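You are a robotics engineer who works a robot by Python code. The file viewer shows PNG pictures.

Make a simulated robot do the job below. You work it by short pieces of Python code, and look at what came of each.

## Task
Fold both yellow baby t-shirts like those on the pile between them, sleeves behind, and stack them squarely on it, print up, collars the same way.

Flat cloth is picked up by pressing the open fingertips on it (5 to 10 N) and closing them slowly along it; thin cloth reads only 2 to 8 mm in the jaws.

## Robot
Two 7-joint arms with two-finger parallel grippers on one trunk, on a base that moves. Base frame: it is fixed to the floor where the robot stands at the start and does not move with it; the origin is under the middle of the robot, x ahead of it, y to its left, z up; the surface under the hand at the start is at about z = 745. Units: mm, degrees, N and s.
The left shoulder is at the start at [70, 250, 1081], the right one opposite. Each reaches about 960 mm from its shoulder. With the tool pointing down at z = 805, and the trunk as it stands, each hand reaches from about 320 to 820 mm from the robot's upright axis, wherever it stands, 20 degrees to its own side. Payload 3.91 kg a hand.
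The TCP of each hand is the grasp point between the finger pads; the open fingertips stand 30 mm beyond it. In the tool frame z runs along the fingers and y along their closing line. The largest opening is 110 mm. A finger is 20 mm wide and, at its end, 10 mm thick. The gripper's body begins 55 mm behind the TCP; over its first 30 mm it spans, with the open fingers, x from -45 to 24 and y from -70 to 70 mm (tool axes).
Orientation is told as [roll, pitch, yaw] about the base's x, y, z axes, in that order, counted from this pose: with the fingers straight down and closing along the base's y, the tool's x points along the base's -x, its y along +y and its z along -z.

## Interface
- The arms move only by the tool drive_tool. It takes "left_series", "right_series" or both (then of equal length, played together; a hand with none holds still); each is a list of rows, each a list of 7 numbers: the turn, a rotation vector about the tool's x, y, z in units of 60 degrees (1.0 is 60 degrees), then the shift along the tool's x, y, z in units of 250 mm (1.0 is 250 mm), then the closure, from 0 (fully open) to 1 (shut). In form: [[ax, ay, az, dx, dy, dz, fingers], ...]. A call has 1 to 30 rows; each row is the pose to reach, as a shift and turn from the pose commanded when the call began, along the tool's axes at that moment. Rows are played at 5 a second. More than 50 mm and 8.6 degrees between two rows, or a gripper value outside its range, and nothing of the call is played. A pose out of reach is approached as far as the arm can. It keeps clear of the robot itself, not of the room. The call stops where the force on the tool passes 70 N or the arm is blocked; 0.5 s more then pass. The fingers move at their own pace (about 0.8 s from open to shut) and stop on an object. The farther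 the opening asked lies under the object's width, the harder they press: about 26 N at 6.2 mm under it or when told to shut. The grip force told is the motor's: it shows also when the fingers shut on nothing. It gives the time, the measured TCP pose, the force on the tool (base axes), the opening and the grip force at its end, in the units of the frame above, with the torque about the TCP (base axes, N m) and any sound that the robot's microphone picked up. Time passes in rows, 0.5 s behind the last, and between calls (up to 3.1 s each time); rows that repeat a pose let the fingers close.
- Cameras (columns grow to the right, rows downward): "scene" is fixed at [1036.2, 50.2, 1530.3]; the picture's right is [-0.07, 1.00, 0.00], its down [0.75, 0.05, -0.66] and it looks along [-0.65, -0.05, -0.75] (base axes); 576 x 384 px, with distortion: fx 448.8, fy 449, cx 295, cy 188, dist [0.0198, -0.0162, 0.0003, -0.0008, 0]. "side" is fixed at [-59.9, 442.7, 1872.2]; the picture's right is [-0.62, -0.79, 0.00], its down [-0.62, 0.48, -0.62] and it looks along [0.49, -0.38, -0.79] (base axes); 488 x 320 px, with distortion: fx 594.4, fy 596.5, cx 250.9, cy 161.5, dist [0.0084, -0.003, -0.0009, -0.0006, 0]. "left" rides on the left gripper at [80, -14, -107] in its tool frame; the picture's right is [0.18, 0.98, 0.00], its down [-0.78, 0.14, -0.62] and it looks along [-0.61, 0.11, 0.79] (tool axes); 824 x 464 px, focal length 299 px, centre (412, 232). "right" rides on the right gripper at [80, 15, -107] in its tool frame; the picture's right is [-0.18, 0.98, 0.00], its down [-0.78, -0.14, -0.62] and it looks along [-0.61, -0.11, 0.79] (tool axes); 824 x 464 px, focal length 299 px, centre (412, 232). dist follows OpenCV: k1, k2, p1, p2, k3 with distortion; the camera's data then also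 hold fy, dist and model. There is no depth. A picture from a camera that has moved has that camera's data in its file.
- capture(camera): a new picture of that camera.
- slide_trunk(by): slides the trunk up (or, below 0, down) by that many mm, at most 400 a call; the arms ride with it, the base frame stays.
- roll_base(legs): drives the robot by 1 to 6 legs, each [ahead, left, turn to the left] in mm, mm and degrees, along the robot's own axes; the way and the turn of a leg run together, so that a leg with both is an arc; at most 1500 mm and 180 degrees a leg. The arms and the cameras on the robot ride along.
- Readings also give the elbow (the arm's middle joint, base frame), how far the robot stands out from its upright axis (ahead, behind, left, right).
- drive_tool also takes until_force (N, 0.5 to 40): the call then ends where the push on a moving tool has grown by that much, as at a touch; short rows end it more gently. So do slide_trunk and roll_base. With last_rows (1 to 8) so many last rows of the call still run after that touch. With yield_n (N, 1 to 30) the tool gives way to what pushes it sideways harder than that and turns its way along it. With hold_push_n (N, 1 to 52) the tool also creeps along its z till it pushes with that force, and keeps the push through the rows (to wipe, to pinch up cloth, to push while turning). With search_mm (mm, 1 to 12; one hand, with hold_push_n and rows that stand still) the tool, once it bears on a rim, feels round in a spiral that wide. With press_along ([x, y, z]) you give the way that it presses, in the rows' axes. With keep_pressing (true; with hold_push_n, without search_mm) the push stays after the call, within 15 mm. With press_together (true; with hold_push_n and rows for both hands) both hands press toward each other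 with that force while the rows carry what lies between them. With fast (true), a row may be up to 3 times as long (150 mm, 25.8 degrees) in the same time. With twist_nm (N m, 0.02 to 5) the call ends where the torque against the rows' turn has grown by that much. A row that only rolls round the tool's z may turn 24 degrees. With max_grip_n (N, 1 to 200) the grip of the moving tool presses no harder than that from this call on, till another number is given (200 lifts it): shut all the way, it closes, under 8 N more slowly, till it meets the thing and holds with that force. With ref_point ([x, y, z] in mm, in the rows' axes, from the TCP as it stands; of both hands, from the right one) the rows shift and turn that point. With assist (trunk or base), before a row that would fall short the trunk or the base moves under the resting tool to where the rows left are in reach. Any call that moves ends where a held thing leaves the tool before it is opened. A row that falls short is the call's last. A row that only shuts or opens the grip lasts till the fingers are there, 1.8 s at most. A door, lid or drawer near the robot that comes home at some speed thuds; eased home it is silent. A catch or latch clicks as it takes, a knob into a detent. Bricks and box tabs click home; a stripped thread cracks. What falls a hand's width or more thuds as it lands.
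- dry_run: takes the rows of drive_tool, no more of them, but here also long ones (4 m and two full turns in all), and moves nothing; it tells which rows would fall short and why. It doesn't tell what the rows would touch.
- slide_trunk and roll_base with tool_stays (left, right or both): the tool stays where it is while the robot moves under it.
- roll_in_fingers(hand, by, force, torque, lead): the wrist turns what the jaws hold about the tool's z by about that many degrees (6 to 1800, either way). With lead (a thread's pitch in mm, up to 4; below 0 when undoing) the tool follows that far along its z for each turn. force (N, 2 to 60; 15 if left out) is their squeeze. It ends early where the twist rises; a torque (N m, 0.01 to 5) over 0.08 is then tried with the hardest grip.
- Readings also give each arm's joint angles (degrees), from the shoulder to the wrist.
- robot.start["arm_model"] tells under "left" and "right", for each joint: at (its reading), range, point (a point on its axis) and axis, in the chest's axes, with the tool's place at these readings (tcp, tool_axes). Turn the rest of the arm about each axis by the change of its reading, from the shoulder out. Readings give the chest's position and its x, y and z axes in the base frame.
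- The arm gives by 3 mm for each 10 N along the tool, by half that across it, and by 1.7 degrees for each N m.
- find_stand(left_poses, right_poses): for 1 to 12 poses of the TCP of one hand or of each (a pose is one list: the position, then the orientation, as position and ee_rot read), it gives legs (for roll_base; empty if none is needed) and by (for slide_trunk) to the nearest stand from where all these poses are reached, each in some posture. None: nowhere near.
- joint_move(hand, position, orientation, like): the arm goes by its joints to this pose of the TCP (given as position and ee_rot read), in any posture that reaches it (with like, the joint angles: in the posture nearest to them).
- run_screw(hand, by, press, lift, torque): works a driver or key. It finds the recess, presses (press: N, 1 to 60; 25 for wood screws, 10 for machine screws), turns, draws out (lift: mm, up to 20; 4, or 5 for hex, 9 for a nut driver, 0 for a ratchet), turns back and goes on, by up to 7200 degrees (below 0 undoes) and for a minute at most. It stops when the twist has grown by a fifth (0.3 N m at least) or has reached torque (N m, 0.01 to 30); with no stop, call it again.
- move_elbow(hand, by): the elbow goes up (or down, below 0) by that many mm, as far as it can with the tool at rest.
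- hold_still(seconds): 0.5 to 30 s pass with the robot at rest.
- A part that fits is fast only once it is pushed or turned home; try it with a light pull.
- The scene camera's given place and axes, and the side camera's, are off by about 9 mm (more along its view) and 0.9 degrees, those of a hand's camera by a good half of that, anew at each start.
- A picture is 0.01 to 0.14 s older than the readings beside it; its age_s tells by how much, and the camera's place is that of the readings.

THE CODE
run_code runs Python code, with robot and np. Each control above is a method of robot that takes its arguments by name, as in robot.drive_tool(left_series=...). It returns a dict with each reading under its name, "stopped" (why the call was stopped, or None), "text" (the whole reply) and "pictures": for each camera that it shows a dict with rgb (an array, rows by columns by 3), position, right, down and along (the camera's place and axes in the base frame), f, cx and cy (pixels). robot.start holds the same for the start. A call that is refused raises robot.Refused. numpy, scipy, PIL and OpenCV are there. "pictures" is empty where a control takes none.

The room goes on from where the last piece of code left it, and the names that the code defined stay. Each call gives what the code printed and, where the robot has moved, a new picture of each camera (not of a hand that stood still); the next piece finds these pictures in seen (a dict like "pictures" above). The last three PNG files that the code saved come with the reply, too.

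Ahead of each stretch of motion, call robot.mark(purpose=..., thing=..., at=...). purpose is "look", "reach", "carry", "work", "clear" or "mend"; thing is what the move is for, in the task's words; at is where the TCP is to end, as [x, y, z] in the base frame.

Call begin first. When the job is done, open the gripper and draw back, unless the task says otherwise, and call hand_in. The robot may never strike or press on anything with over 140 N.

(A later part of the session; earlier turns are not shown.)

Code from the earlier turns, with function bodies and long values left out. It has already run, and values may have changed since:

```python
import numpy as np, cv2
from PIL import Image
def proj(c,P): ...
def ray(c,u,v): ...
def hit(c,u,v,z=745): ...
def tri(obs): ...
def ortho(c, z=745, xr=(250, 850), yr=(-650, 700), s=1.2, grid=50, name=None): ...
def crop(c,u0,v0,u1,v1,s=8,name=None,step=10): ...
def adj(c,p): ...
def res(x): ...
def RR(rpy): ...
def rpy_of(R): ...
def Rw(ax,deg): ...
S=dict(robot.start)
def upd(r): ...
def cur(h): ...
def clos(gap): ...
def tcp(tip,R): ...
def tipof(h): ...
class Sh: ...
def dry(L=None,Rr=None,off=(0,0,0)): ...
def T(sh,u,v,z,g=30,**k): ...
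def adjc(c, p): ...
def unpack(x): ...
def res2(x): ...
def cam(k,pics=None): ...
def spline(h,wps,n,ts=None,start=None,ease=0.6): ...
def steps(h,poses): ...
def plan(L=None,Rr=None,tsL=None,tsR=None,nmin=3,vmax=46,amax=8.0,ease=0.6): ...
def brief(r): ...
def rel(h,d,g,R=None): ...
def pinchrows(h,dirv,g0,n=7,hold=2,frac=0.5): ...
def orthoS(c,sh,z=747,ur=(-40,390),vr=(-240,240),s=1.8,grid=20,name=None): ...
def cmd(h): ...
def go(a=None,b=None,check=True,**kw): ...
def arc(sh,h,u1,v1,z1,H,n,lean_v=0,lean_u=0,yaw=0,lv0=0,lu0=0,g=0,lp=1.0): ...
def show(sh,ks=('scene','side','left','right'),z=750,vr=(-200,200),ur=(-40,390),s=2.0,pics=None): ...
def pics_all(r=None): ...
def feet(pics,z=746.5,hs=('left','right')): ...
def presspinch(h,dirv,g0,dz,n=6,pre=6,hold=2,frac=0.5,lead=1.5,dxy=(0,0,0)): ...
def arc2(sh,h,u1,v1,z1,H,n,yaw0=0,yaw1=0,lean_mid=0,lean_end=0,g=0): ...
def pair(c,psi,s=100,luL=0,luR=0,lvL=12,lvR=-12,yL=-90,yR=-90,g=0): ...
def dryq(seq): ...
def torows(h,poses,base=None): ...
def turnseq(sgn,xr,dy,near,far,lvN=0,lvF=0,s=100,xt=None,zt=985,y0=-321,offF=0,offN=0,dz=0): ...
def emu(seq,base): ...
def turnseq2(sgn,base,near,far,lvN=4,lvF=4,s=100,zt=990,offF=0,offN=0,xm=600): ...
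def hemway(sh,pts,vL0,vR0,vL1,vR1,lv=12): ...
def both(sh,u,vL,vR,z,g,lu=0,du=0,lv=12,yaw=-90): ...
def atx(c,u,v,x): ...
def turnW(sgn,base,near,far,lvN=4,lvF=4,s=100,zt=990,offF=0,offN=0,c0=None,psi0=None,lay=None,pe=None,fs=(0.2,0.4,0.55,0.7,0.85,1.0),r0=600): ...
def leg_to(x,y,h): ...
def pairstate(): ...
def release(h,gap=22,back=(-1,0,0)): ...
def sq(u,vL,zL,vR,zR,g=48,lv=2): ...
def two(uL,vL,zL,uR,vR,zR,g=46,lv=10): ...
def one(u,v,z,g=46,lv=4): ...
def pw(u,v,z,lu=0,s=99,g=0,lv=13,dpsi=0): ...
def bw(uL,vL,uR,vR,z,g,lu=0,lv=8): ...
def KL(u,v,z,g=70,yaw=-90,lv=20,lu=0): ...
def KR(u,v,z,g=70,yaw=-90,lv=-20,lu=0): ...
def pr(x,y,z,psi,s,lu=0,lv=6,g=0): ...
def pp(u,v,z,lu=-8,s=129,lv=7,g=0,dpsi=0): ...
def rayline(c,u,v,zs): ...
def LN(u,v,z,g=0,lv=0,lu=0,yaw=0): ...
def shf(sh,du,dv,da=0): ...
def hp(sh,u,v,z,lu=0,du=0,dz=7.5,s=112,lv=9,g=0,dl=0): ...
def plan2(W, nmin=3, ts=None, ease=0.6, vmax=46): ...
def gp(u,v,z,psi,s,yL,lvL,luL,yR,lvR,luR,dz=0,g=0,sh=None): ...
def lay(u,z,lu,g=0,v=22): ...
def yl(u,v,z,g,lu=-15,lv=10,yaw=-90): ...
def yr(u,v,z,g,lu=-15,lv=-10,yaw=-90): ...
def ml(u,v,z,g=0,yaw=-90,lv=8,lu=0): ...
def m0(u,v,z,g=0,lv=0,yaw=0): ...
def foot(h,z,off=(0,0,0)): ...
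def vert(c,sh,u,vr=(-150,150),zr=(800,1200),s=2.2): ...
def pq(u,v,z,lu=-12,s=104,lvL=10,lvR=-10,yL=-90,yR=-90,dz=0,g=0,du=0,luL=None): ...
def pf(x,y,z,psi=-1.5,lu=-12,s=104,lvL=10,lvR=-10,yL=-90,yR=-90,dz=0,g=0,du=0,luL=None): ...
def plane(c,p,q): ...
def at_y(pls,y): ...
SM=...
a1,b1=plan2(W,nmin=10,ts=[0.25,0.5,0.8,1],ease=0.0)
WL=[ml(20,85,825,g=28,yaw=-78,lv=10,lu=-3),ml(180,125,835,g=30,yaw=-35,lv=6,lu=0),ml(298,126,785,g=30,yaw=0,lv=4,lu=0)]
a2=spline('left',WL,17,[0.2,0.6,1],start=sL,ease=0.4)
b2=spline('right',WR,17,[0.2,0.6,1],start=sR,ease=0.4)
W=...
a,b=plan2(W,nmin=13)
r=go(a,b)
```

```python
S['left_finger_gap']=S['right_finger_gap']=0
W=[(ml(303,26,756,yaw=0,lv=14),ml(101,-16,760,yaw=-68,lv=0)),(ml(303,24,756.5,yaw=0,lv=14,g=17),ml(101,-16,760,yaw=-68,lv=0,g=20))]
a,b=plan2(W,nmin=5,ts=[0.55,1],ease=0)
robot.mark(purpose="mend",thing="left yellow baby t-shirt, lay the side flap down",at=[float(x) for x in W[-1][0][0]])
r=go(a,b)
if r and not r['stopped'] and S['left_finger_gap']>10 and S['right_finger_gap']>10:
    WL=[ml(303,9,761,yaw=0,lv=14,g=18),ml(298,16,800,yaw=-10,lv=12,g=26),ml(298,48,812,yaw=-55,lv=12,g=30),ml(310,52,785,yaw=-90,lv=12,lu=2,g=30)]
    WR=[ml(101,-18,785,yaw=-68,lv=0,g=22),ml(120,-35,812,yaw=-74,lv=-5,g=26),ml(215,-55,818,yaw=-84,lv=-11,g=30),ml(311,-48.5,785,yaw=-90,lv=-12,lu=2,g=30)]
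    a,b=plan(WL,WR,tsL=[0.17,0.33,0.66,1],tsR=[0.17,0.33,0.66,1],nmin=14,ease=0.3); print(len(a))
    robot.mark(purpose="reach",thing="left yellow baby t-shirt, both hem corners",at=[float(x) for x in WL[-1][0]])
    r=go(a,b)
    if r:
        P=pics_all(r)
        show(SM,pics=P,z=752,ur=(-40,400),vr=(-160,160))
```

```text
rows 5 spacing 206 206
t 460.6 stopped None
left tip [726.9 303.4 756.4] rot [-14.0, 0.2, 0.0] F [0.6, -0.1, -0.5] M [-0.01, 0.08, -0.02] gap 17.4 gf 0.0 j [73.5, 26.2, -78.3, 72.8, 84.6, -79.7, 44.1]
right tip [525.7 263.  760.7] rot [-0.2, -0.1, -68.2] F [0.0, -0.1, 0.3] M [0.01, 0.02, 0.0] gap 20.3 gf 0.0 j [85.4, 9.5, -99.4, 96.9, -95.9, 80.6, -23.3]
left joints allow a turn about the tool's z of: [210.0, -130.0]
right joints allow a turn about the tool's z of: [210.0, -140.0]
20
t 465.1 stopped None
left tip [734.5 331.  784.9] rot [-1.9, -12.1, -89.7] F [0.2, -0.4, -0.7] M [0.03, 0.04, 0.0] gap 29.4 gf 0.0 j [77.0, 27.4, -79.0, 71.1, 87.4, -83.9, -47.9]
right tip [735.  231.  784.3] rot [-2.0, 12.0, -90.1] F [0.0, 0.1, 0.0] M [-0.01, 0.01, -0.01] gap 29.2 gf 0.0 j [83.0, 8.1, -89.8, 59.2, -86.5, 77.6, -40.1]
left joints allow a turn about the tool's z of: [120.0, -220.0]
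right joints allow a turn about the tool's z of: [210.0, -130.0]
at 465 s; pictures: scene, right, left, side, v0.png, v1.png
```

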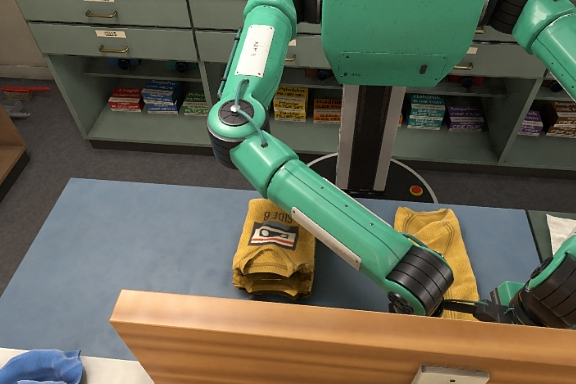

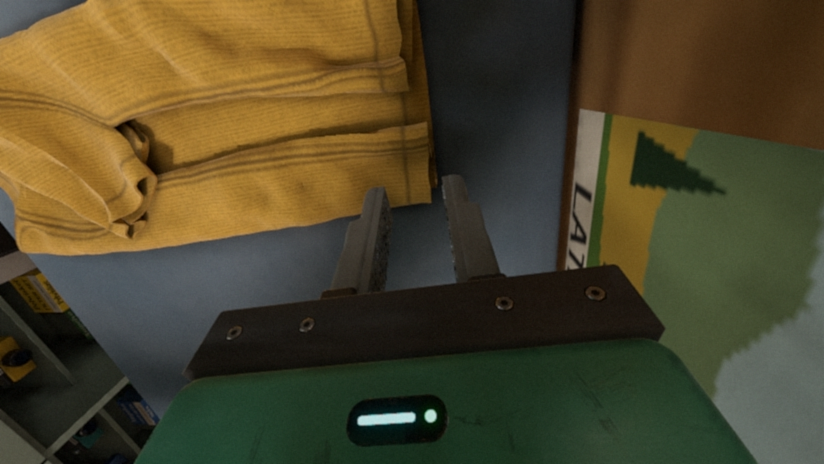

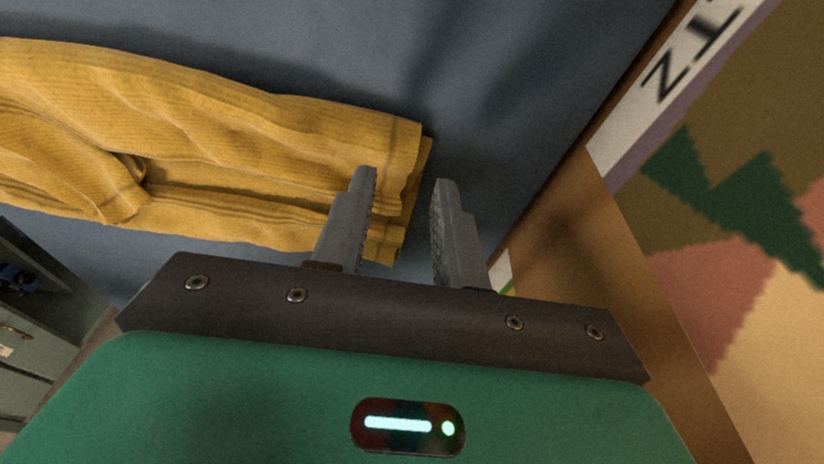

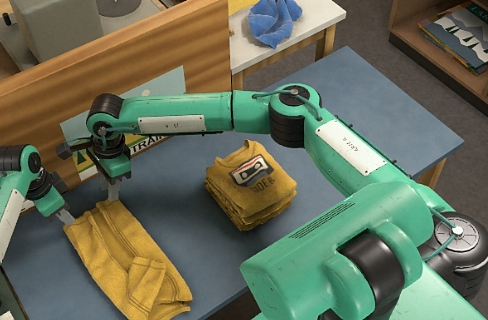

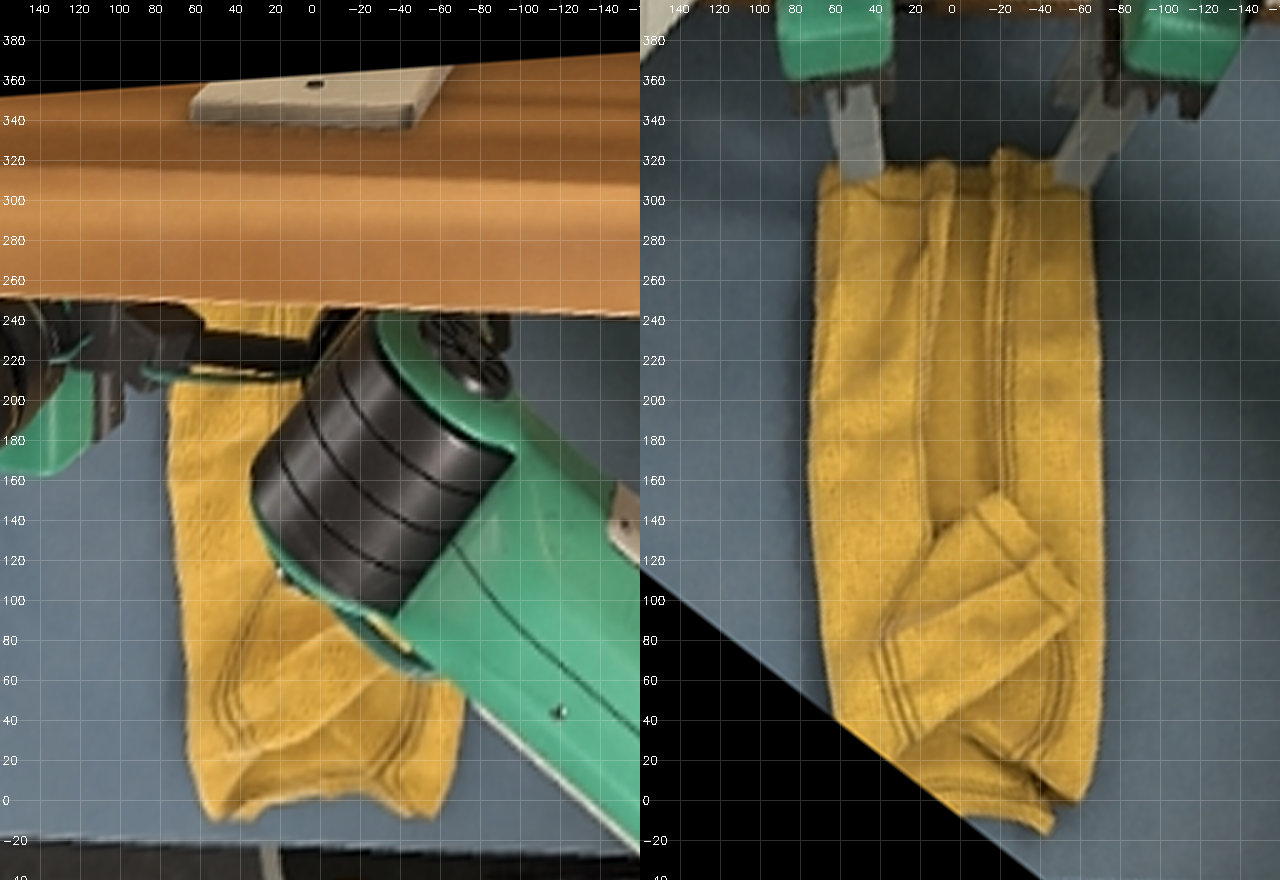

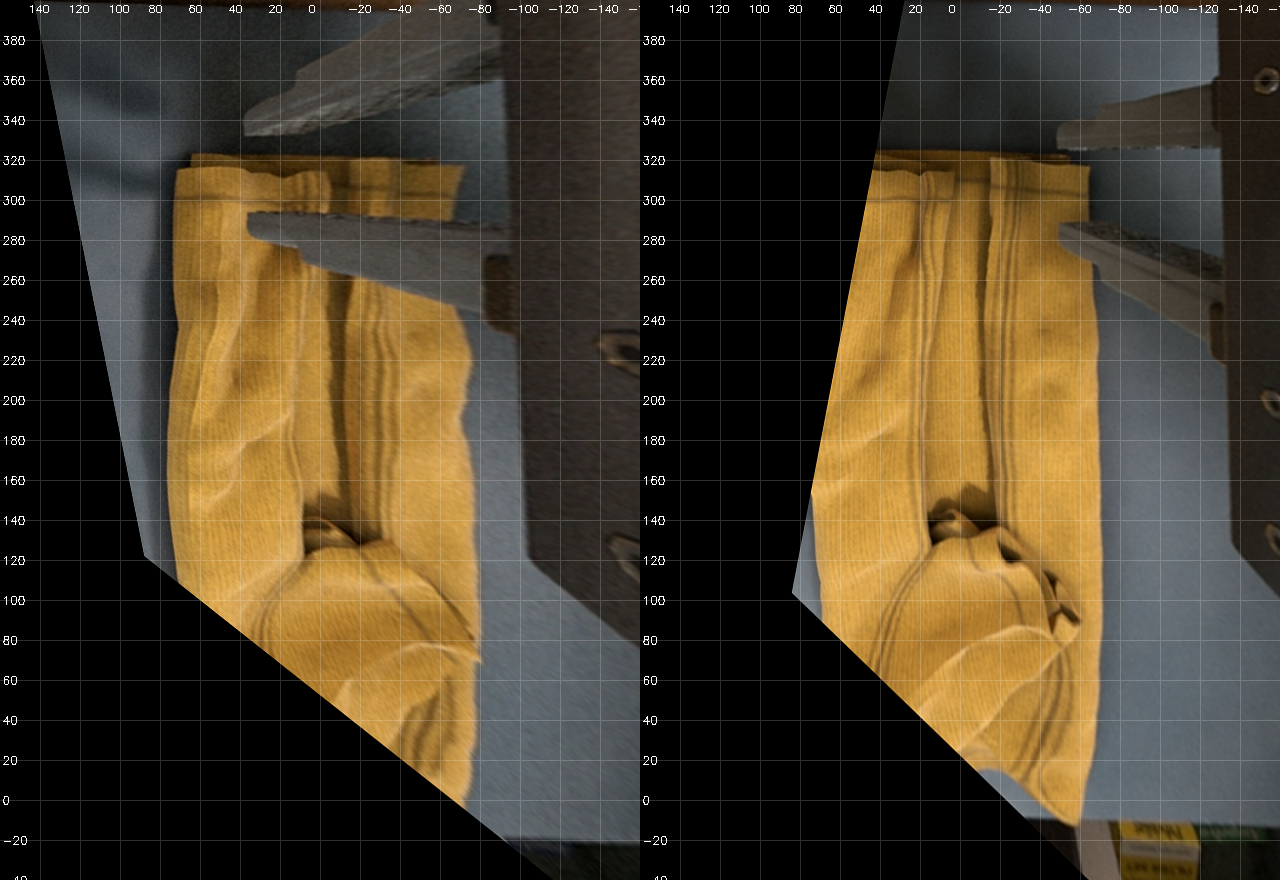

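```python
robot.mark(purpose="reach",thing="left yellow baby t-shirt, both hem corners",at=[float(x) for x in ml(295,53,747,lv=12,lu=2)[0]])
a,b=plan2([(ml(310.5,54,765,g=34,lv=12,lu=2.5),ml(311,-48,765,g=34,lv=-12,lu=2.5))],nmin=3)
r=go(a,b)
if r and not r['stopped']:
    robot.mark(purpose="work",thing="left yellow baby t-shirt, pinch both hem corners",at=[float(x) for x in ml(295,53,747,lv=12,lu=2)[0]])
    a=presspinch('left',-SM.u,34,15,n=6,pre=6)
    b=presspinch('right',-SM.u,34,15,n=6,pre=6)
    r=go(a,b,check=False,hold_push_n=7)
    P=pics_all(r)
    print(SM.inv(tipof('left')),SM.inv(tipof('right')))
    Image.fromarray(np.hstack([crop(P['left'],300,60,540,270,s=4,step=0),crop(P['right'],300,60,540,270,s=4,step=0)])).save('a.png')
```

```text
rows 3 spacing 101 102
t 466.0 stopped None
left tip [734.5 333.1 764.6] rot [-2.4, -12.1, -89.5] F [0.4, -0.3, -0.2] M [0.03, 0.07, -0.01] gap 32.4 gf 0.0 j [75.4, 27.0, -79.2, 69.9, 86.9, -82.8, -49.0]
right tip [734.6 231.2 764.6] rot [-2.6, 11.9, -90.6] F [0.1, -0.2, 0.3] M [0.01, 0.01, 0.01] gap 34.3 gf 0.1 j [81.5, 7.5, -90.3, 57.7, -86.9, 76.6, -40.6]
left joints allow a turn about the tool's z of: [120.0, -220.0]
right joints allow a turn about the tool's z of: [210.0, -130.0]
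t 469.8 stopped None
left tip [719.  331.  746.8] rot [-2.2, -12.2, -89.6] F [2.1, -0.4, 8.1] M [0.04, 0.09, 0.0] gap 4.3 gf 25.9 j [73.3, 28.2, -79.1, 72.9, 85.4, -81.4, -47.4]
right tip [719.9 232.2 747.3] rot [-2.5, 12.0, -90.7] F [2.0, 1.0, 8.2] M [0.01, 0.05, 0.01] gap 4.2 gf 25.8 j [80.1, 8.7, -91.1, 61.1, -88.1, 74.8, -38.3]
left joints allow a turn about the tool's z of: [120.0, -220.0]
right joints allow a turn about the tool's z of: [210.0, -130.0]
[294.99262057  51.95704355 746.79913629] [295.86764523 -46.75306396 747.28350137]
at 470 s; pictures: scene, right, left, side, a.png
```

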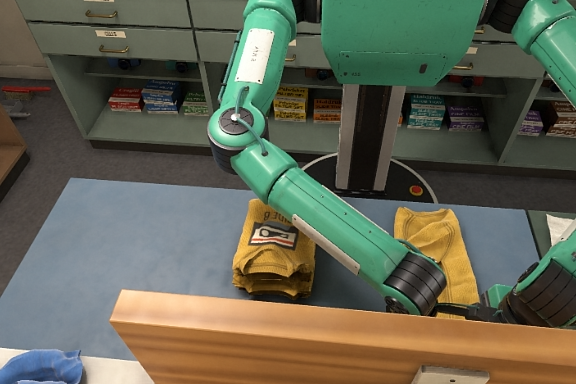

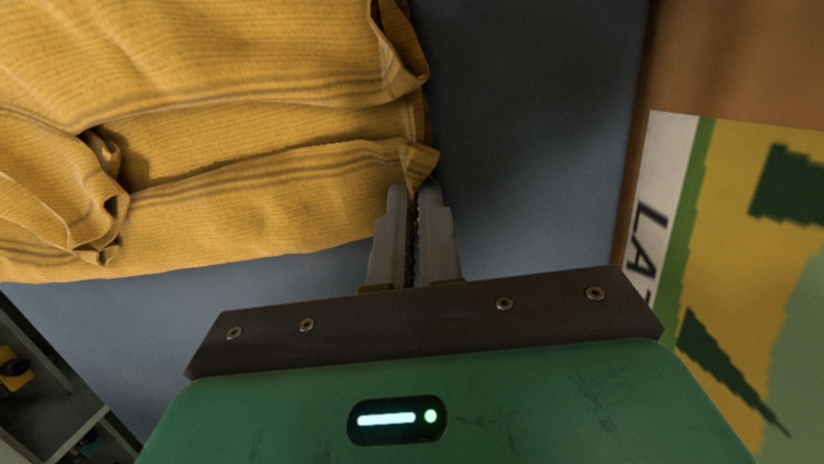

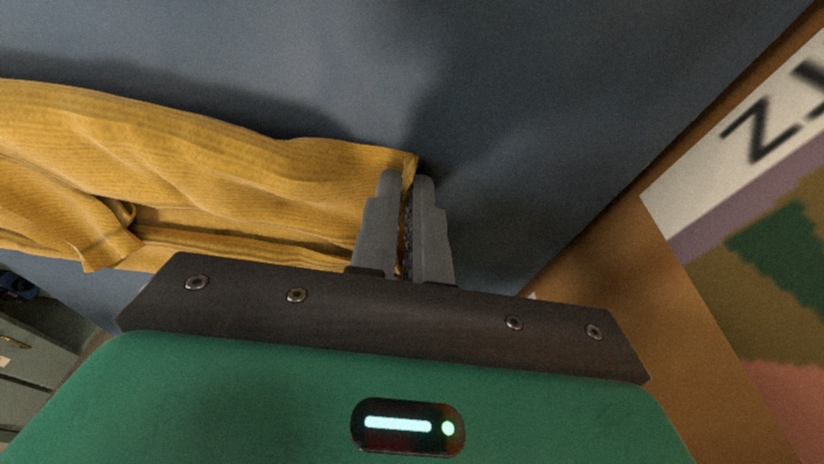

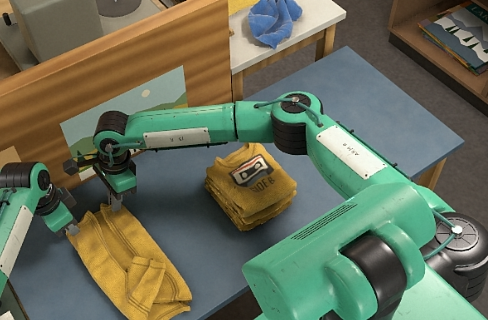

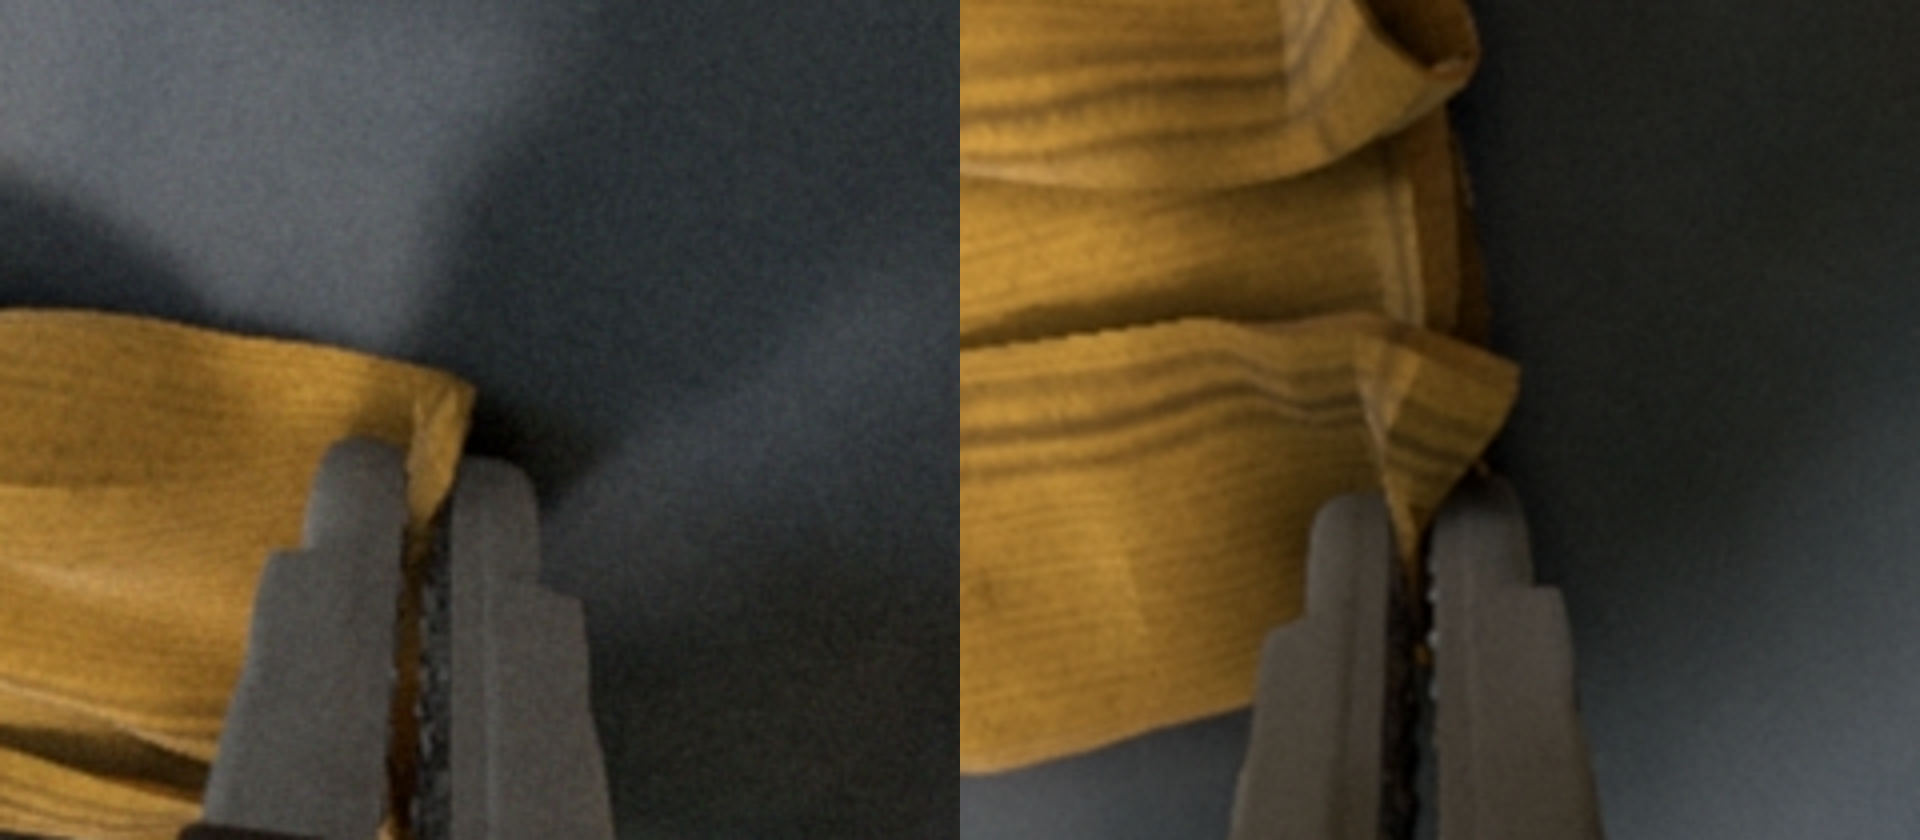

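```python
S['left_finger_gap']=S['right_finger_gap']=0
W=[hp(SM,293,2.5,756,lu=2,dz=0,s=100,lv=12),hp(SM,278,2.5,797,lu=1,dz=0,s=101,lv=12),hp(SM,234,2,845,lu=-1,dz=0,s=101,lv=12),hp(SM,165,0.5,868,lu=-4,dz=0,s=101,lv=12),
   hp(SM,100,-1,850,lu=-7,dz=0,s=101,lv=12),hp(SM,55,-2,812,lu=-9,dz=0,s=101,lv=12),hp(SM,29,-2.5,770,lu=-10,dz=0,s=101,lv=12)]
a,b=plan2(W,nmin=17)
robot.mark(purpose="work",thing="left yellow baby t-shirt, fold the hem up to the shoulders",at=[float(x) for x in W[-1][0][0]])
r=go(a,b)
if r:
    P=pics_all(r)
    show(SM,pics=P,z=760,ur=(-50,230),vr=(-130,130),s=3)
```

```text
rows 17 spacing 100 101
t 473.6 stopped None
left tip [452.4 327.5 771.1] rot [9.9, -11.6, -91.9] F [0.8, 0.0, -0.3] M [-0.03, 0.11, -0.01] gap 4.2 gf 26.0 j [67.0, 49.5, -82.8, 133.9, 63.8, -79.8, -7.5]
right tip [452.5 225.7 770.2] rot [10.1, 12.0, -88.1] F [0.4, 0.1, 0.0] M [0.01, 0.07, 0.02] gap 3.9 gf 26.2 j [82.9, 21.7, -99.4, 122.8, -115.0, 74.0, 14.1]
left joints allow a turn about the tool's z of: [170.0, -200.0]
right joints allow a turn about the tool's z of: [190.0, -220.0]
at 474 s; pictures: scene, right, left, side, v0.png, v1.png
```

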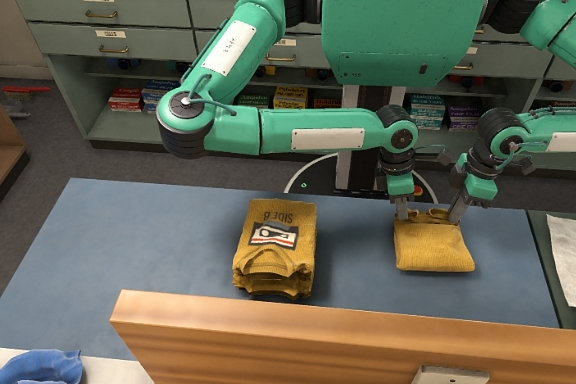

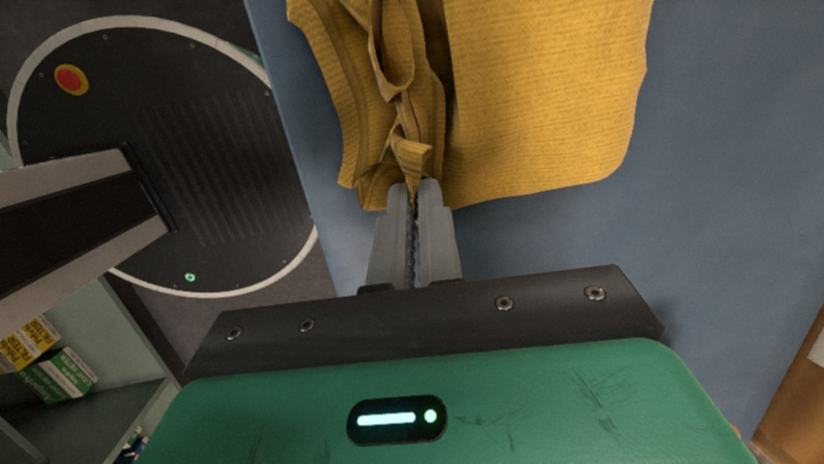

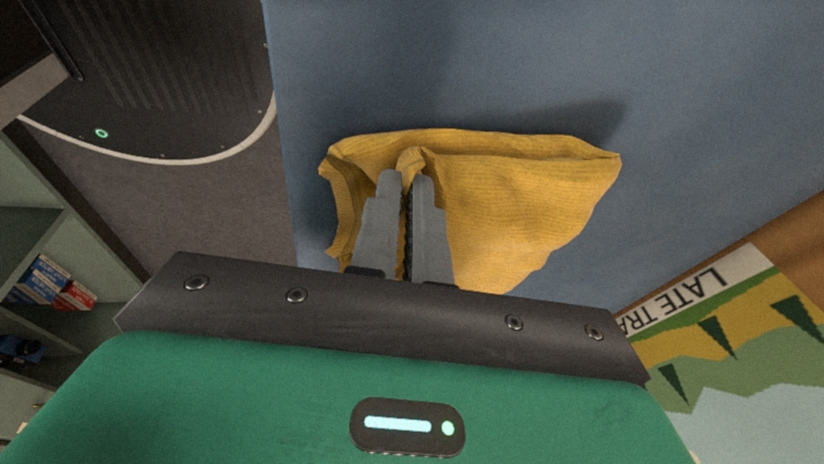

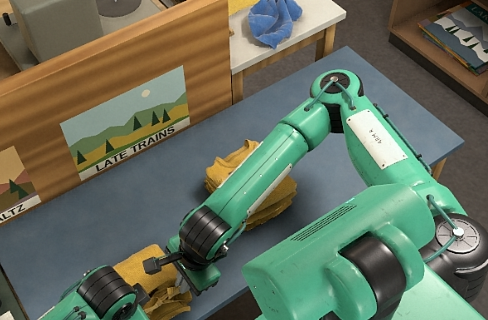

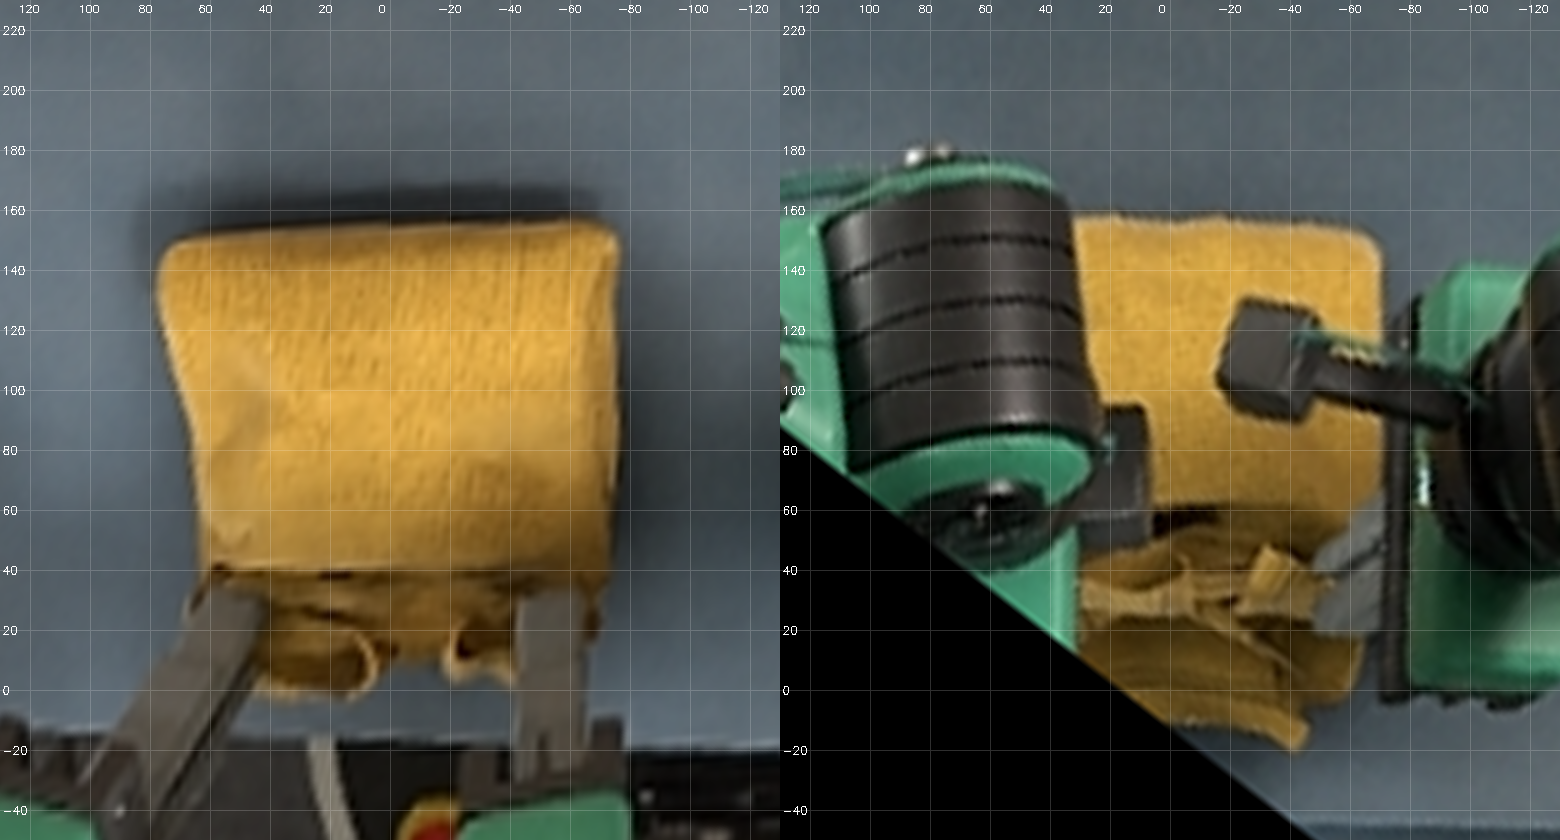

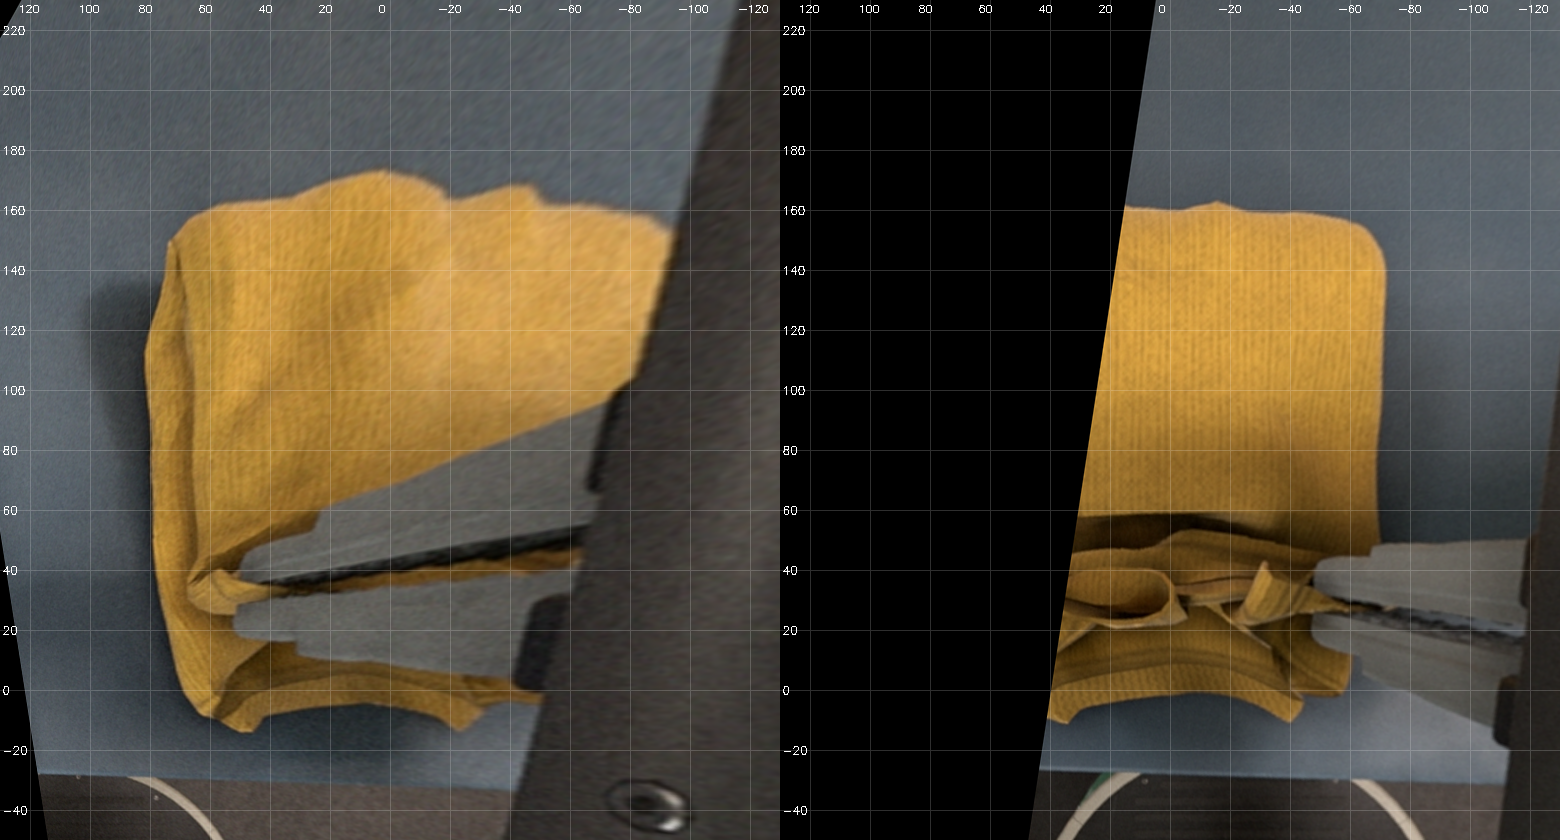

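```python
crop(P['right'],270,0,520,230,s=5,step=0,name='a.png'); crop(P['left'],300,110,520,290,s=6,step=0,name='b.png'); crop(P['scene'],385,190,485,280,s=11,step=0,name='c.png');
print(SM.inv(tipof('left')),SM.inv(tipof('right')))
```

```text
[ 28.35801224  48.48974484 771.05033858] [ 28.45451364 -53.28825498 770.2103173 ]
at 474 s; pictures: a.png, b.png, c.png
```

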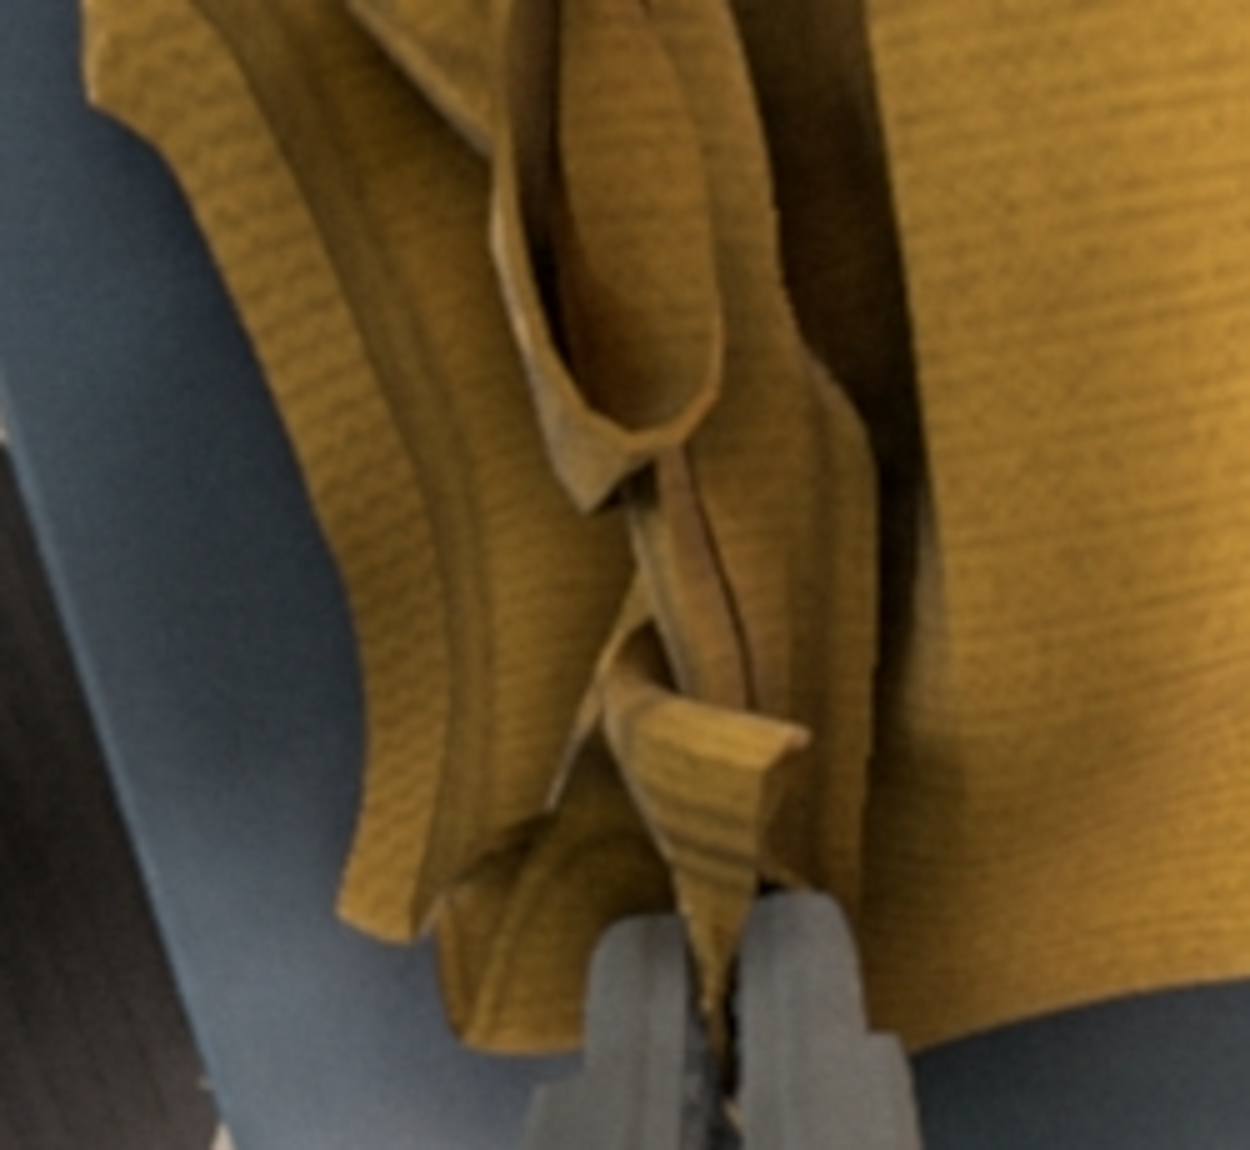

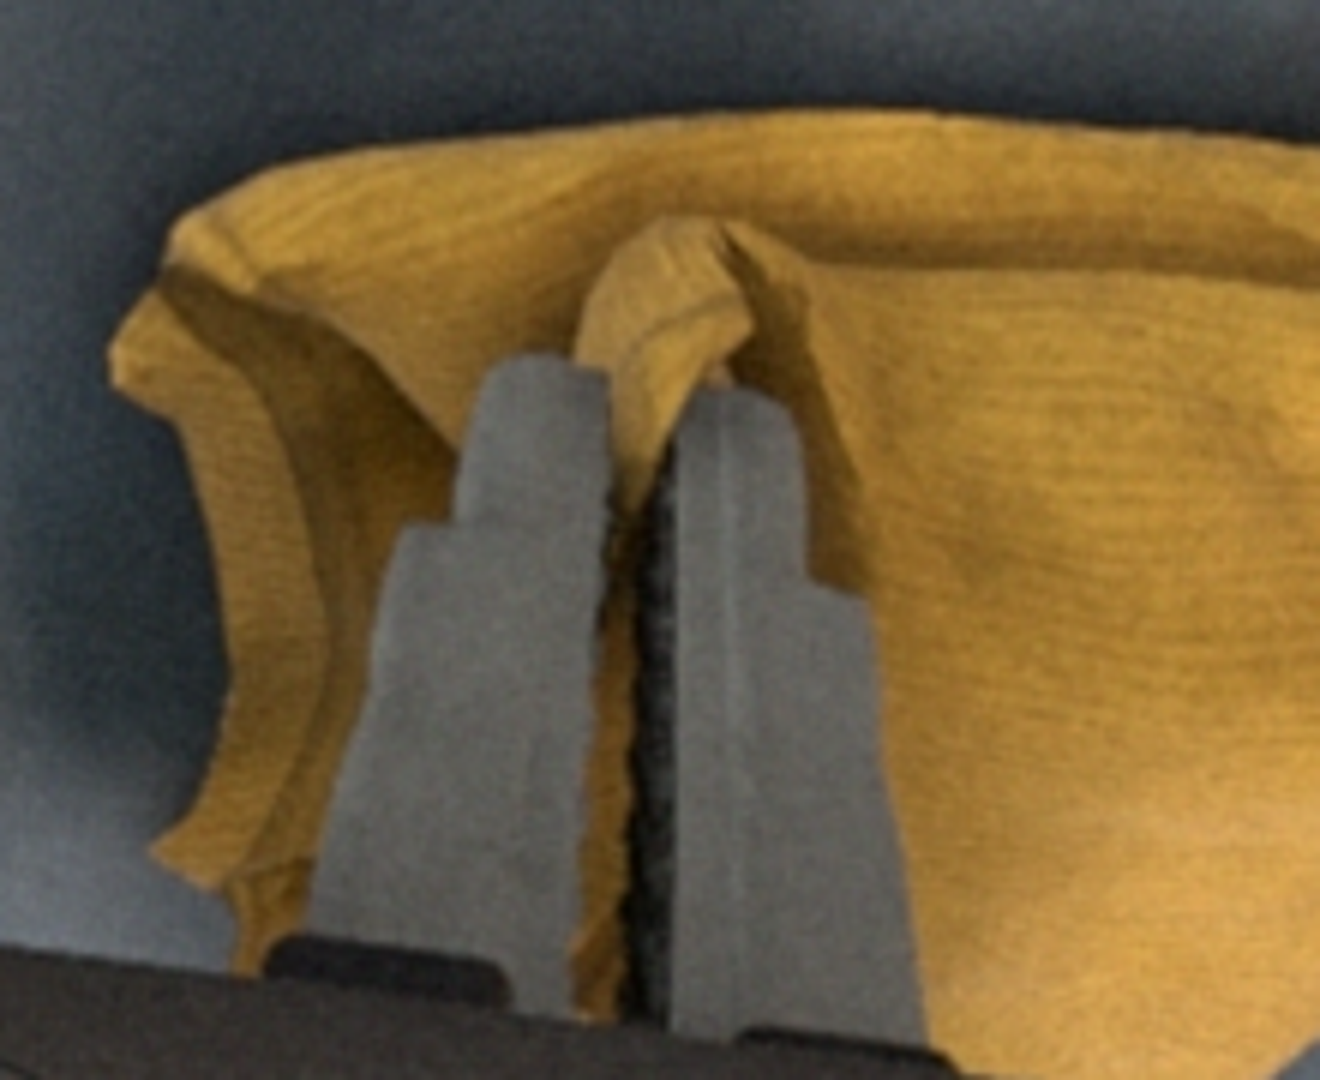

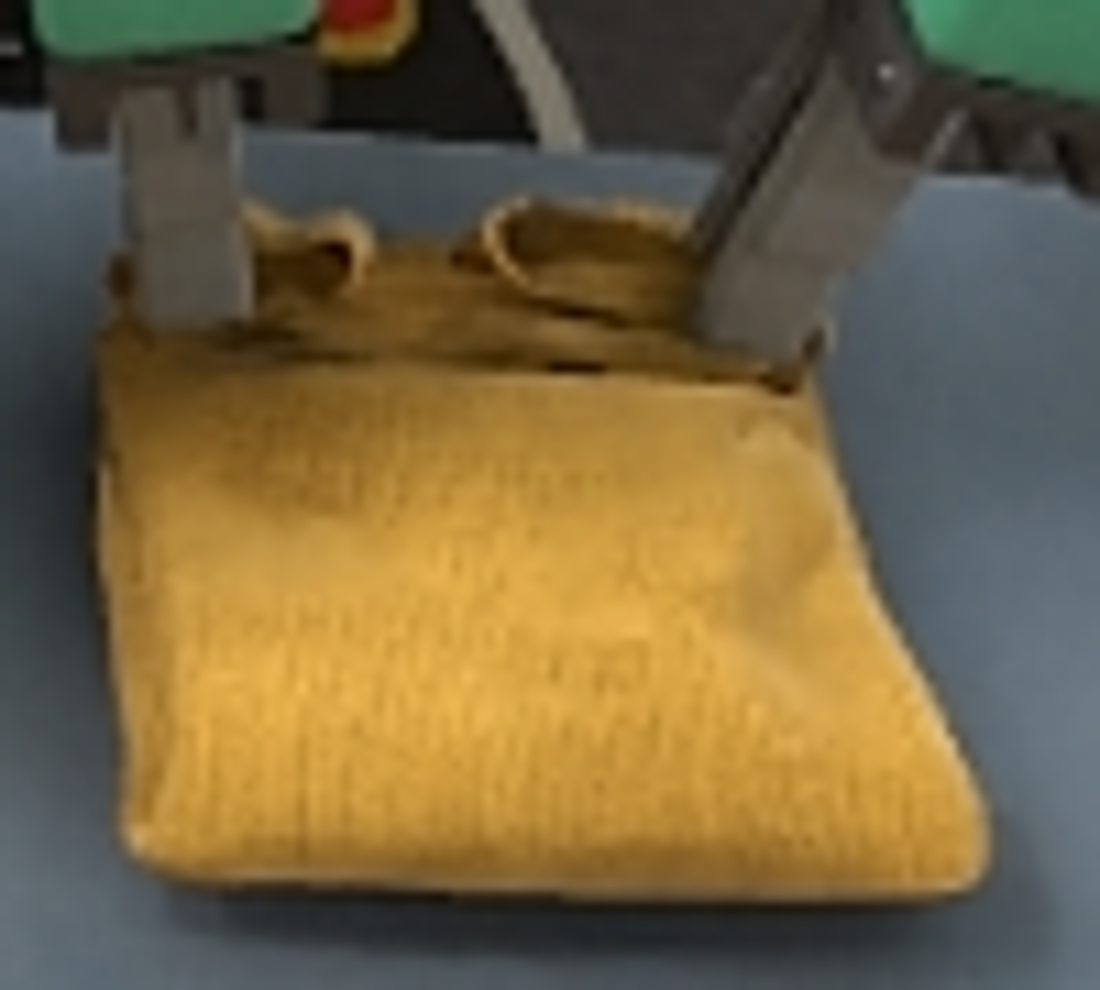

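```python
S['left_finger_gap']=S['right_finger_gap']=0
W=[hp(SM,22,-2.5,768,lu=-9,dz=0,s=101,lv=12),hp(SM,20,-2.5,768,lu=-9,dz=0,s=101,lv=12,g=14),
   (ml(8,48,772,g=46,lv=12,lu=-7),ml(10.5,-53,772,g=42,lv=-12,lu=-7))]
a,b=plan2(W,nmin=8,ts=[0.3,0.55,1],ease=0)
robot.mark(purpose="reach",thing="left yellow baby t-shirt, folded packet at both shoulders",at=[float(x) for x in W[-1][0][0]])
r=go(a,b)
if r:
    P=pics_all(r)
    ims=[]
    for k,box in(('left',(300,110,520,290)),('right',(300,60,520,240)),('scene',(385,190,485,280))):
        c=cam(k,P); s=(4 if k!='scene' else 10)
        im=crop(P[k],*box,s=s,step=0).copy()
        for h in('left','right'):
            for q in foot(h,750):
                uv=(proj(c,q)-np.array(box[:2])+0.5)*s
                cv2.polylines(im,[uv.astype(np.int32)],True,(255,0,0),1)
        ims.append(im)
    Image.fromarray(np.hstack(ims[:2])).save('a.png'); Image.fromarray(ims[2]).save('b.png')
    print(SM.inv(tipof('left')),SM.inv(tipof('right')))
```

```text
rows 8 spacing 101 101
t 476.2 stopped None
left tip [431.7 326.7 771.6] rot [7.3, -12.1, -91.4] F [0.4, -0.1, -0.5] M [0.01, 0.05, -0.01] gap 45.9 gf 0.1 j [67.1, 50.0, -83.7, 135.7, 65.6, -79.7, -5.8]
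right tip [434.1 225.4 771.5] rot [7.2, 11.6, -88.3] F [0.2, -0.2, -0.1] M [0.03, 0.03, 0.01] gap 42.0 gf 0.1 j [82.4, 21.4, -98.9, 123.7, -112.4, 74.6, 14.5]
left joints allow a turn about the tool's z of: [170.0, -200.0]
right joints allow a turn about the tool's z of: [180.0, -200.0]
[  7.65840258  47.6711434  771.60426724] [ 10.08079641 -53.6063183  771.54446981]
at 476 s; pictures: scene, right, left, side, a.png, b.png
```

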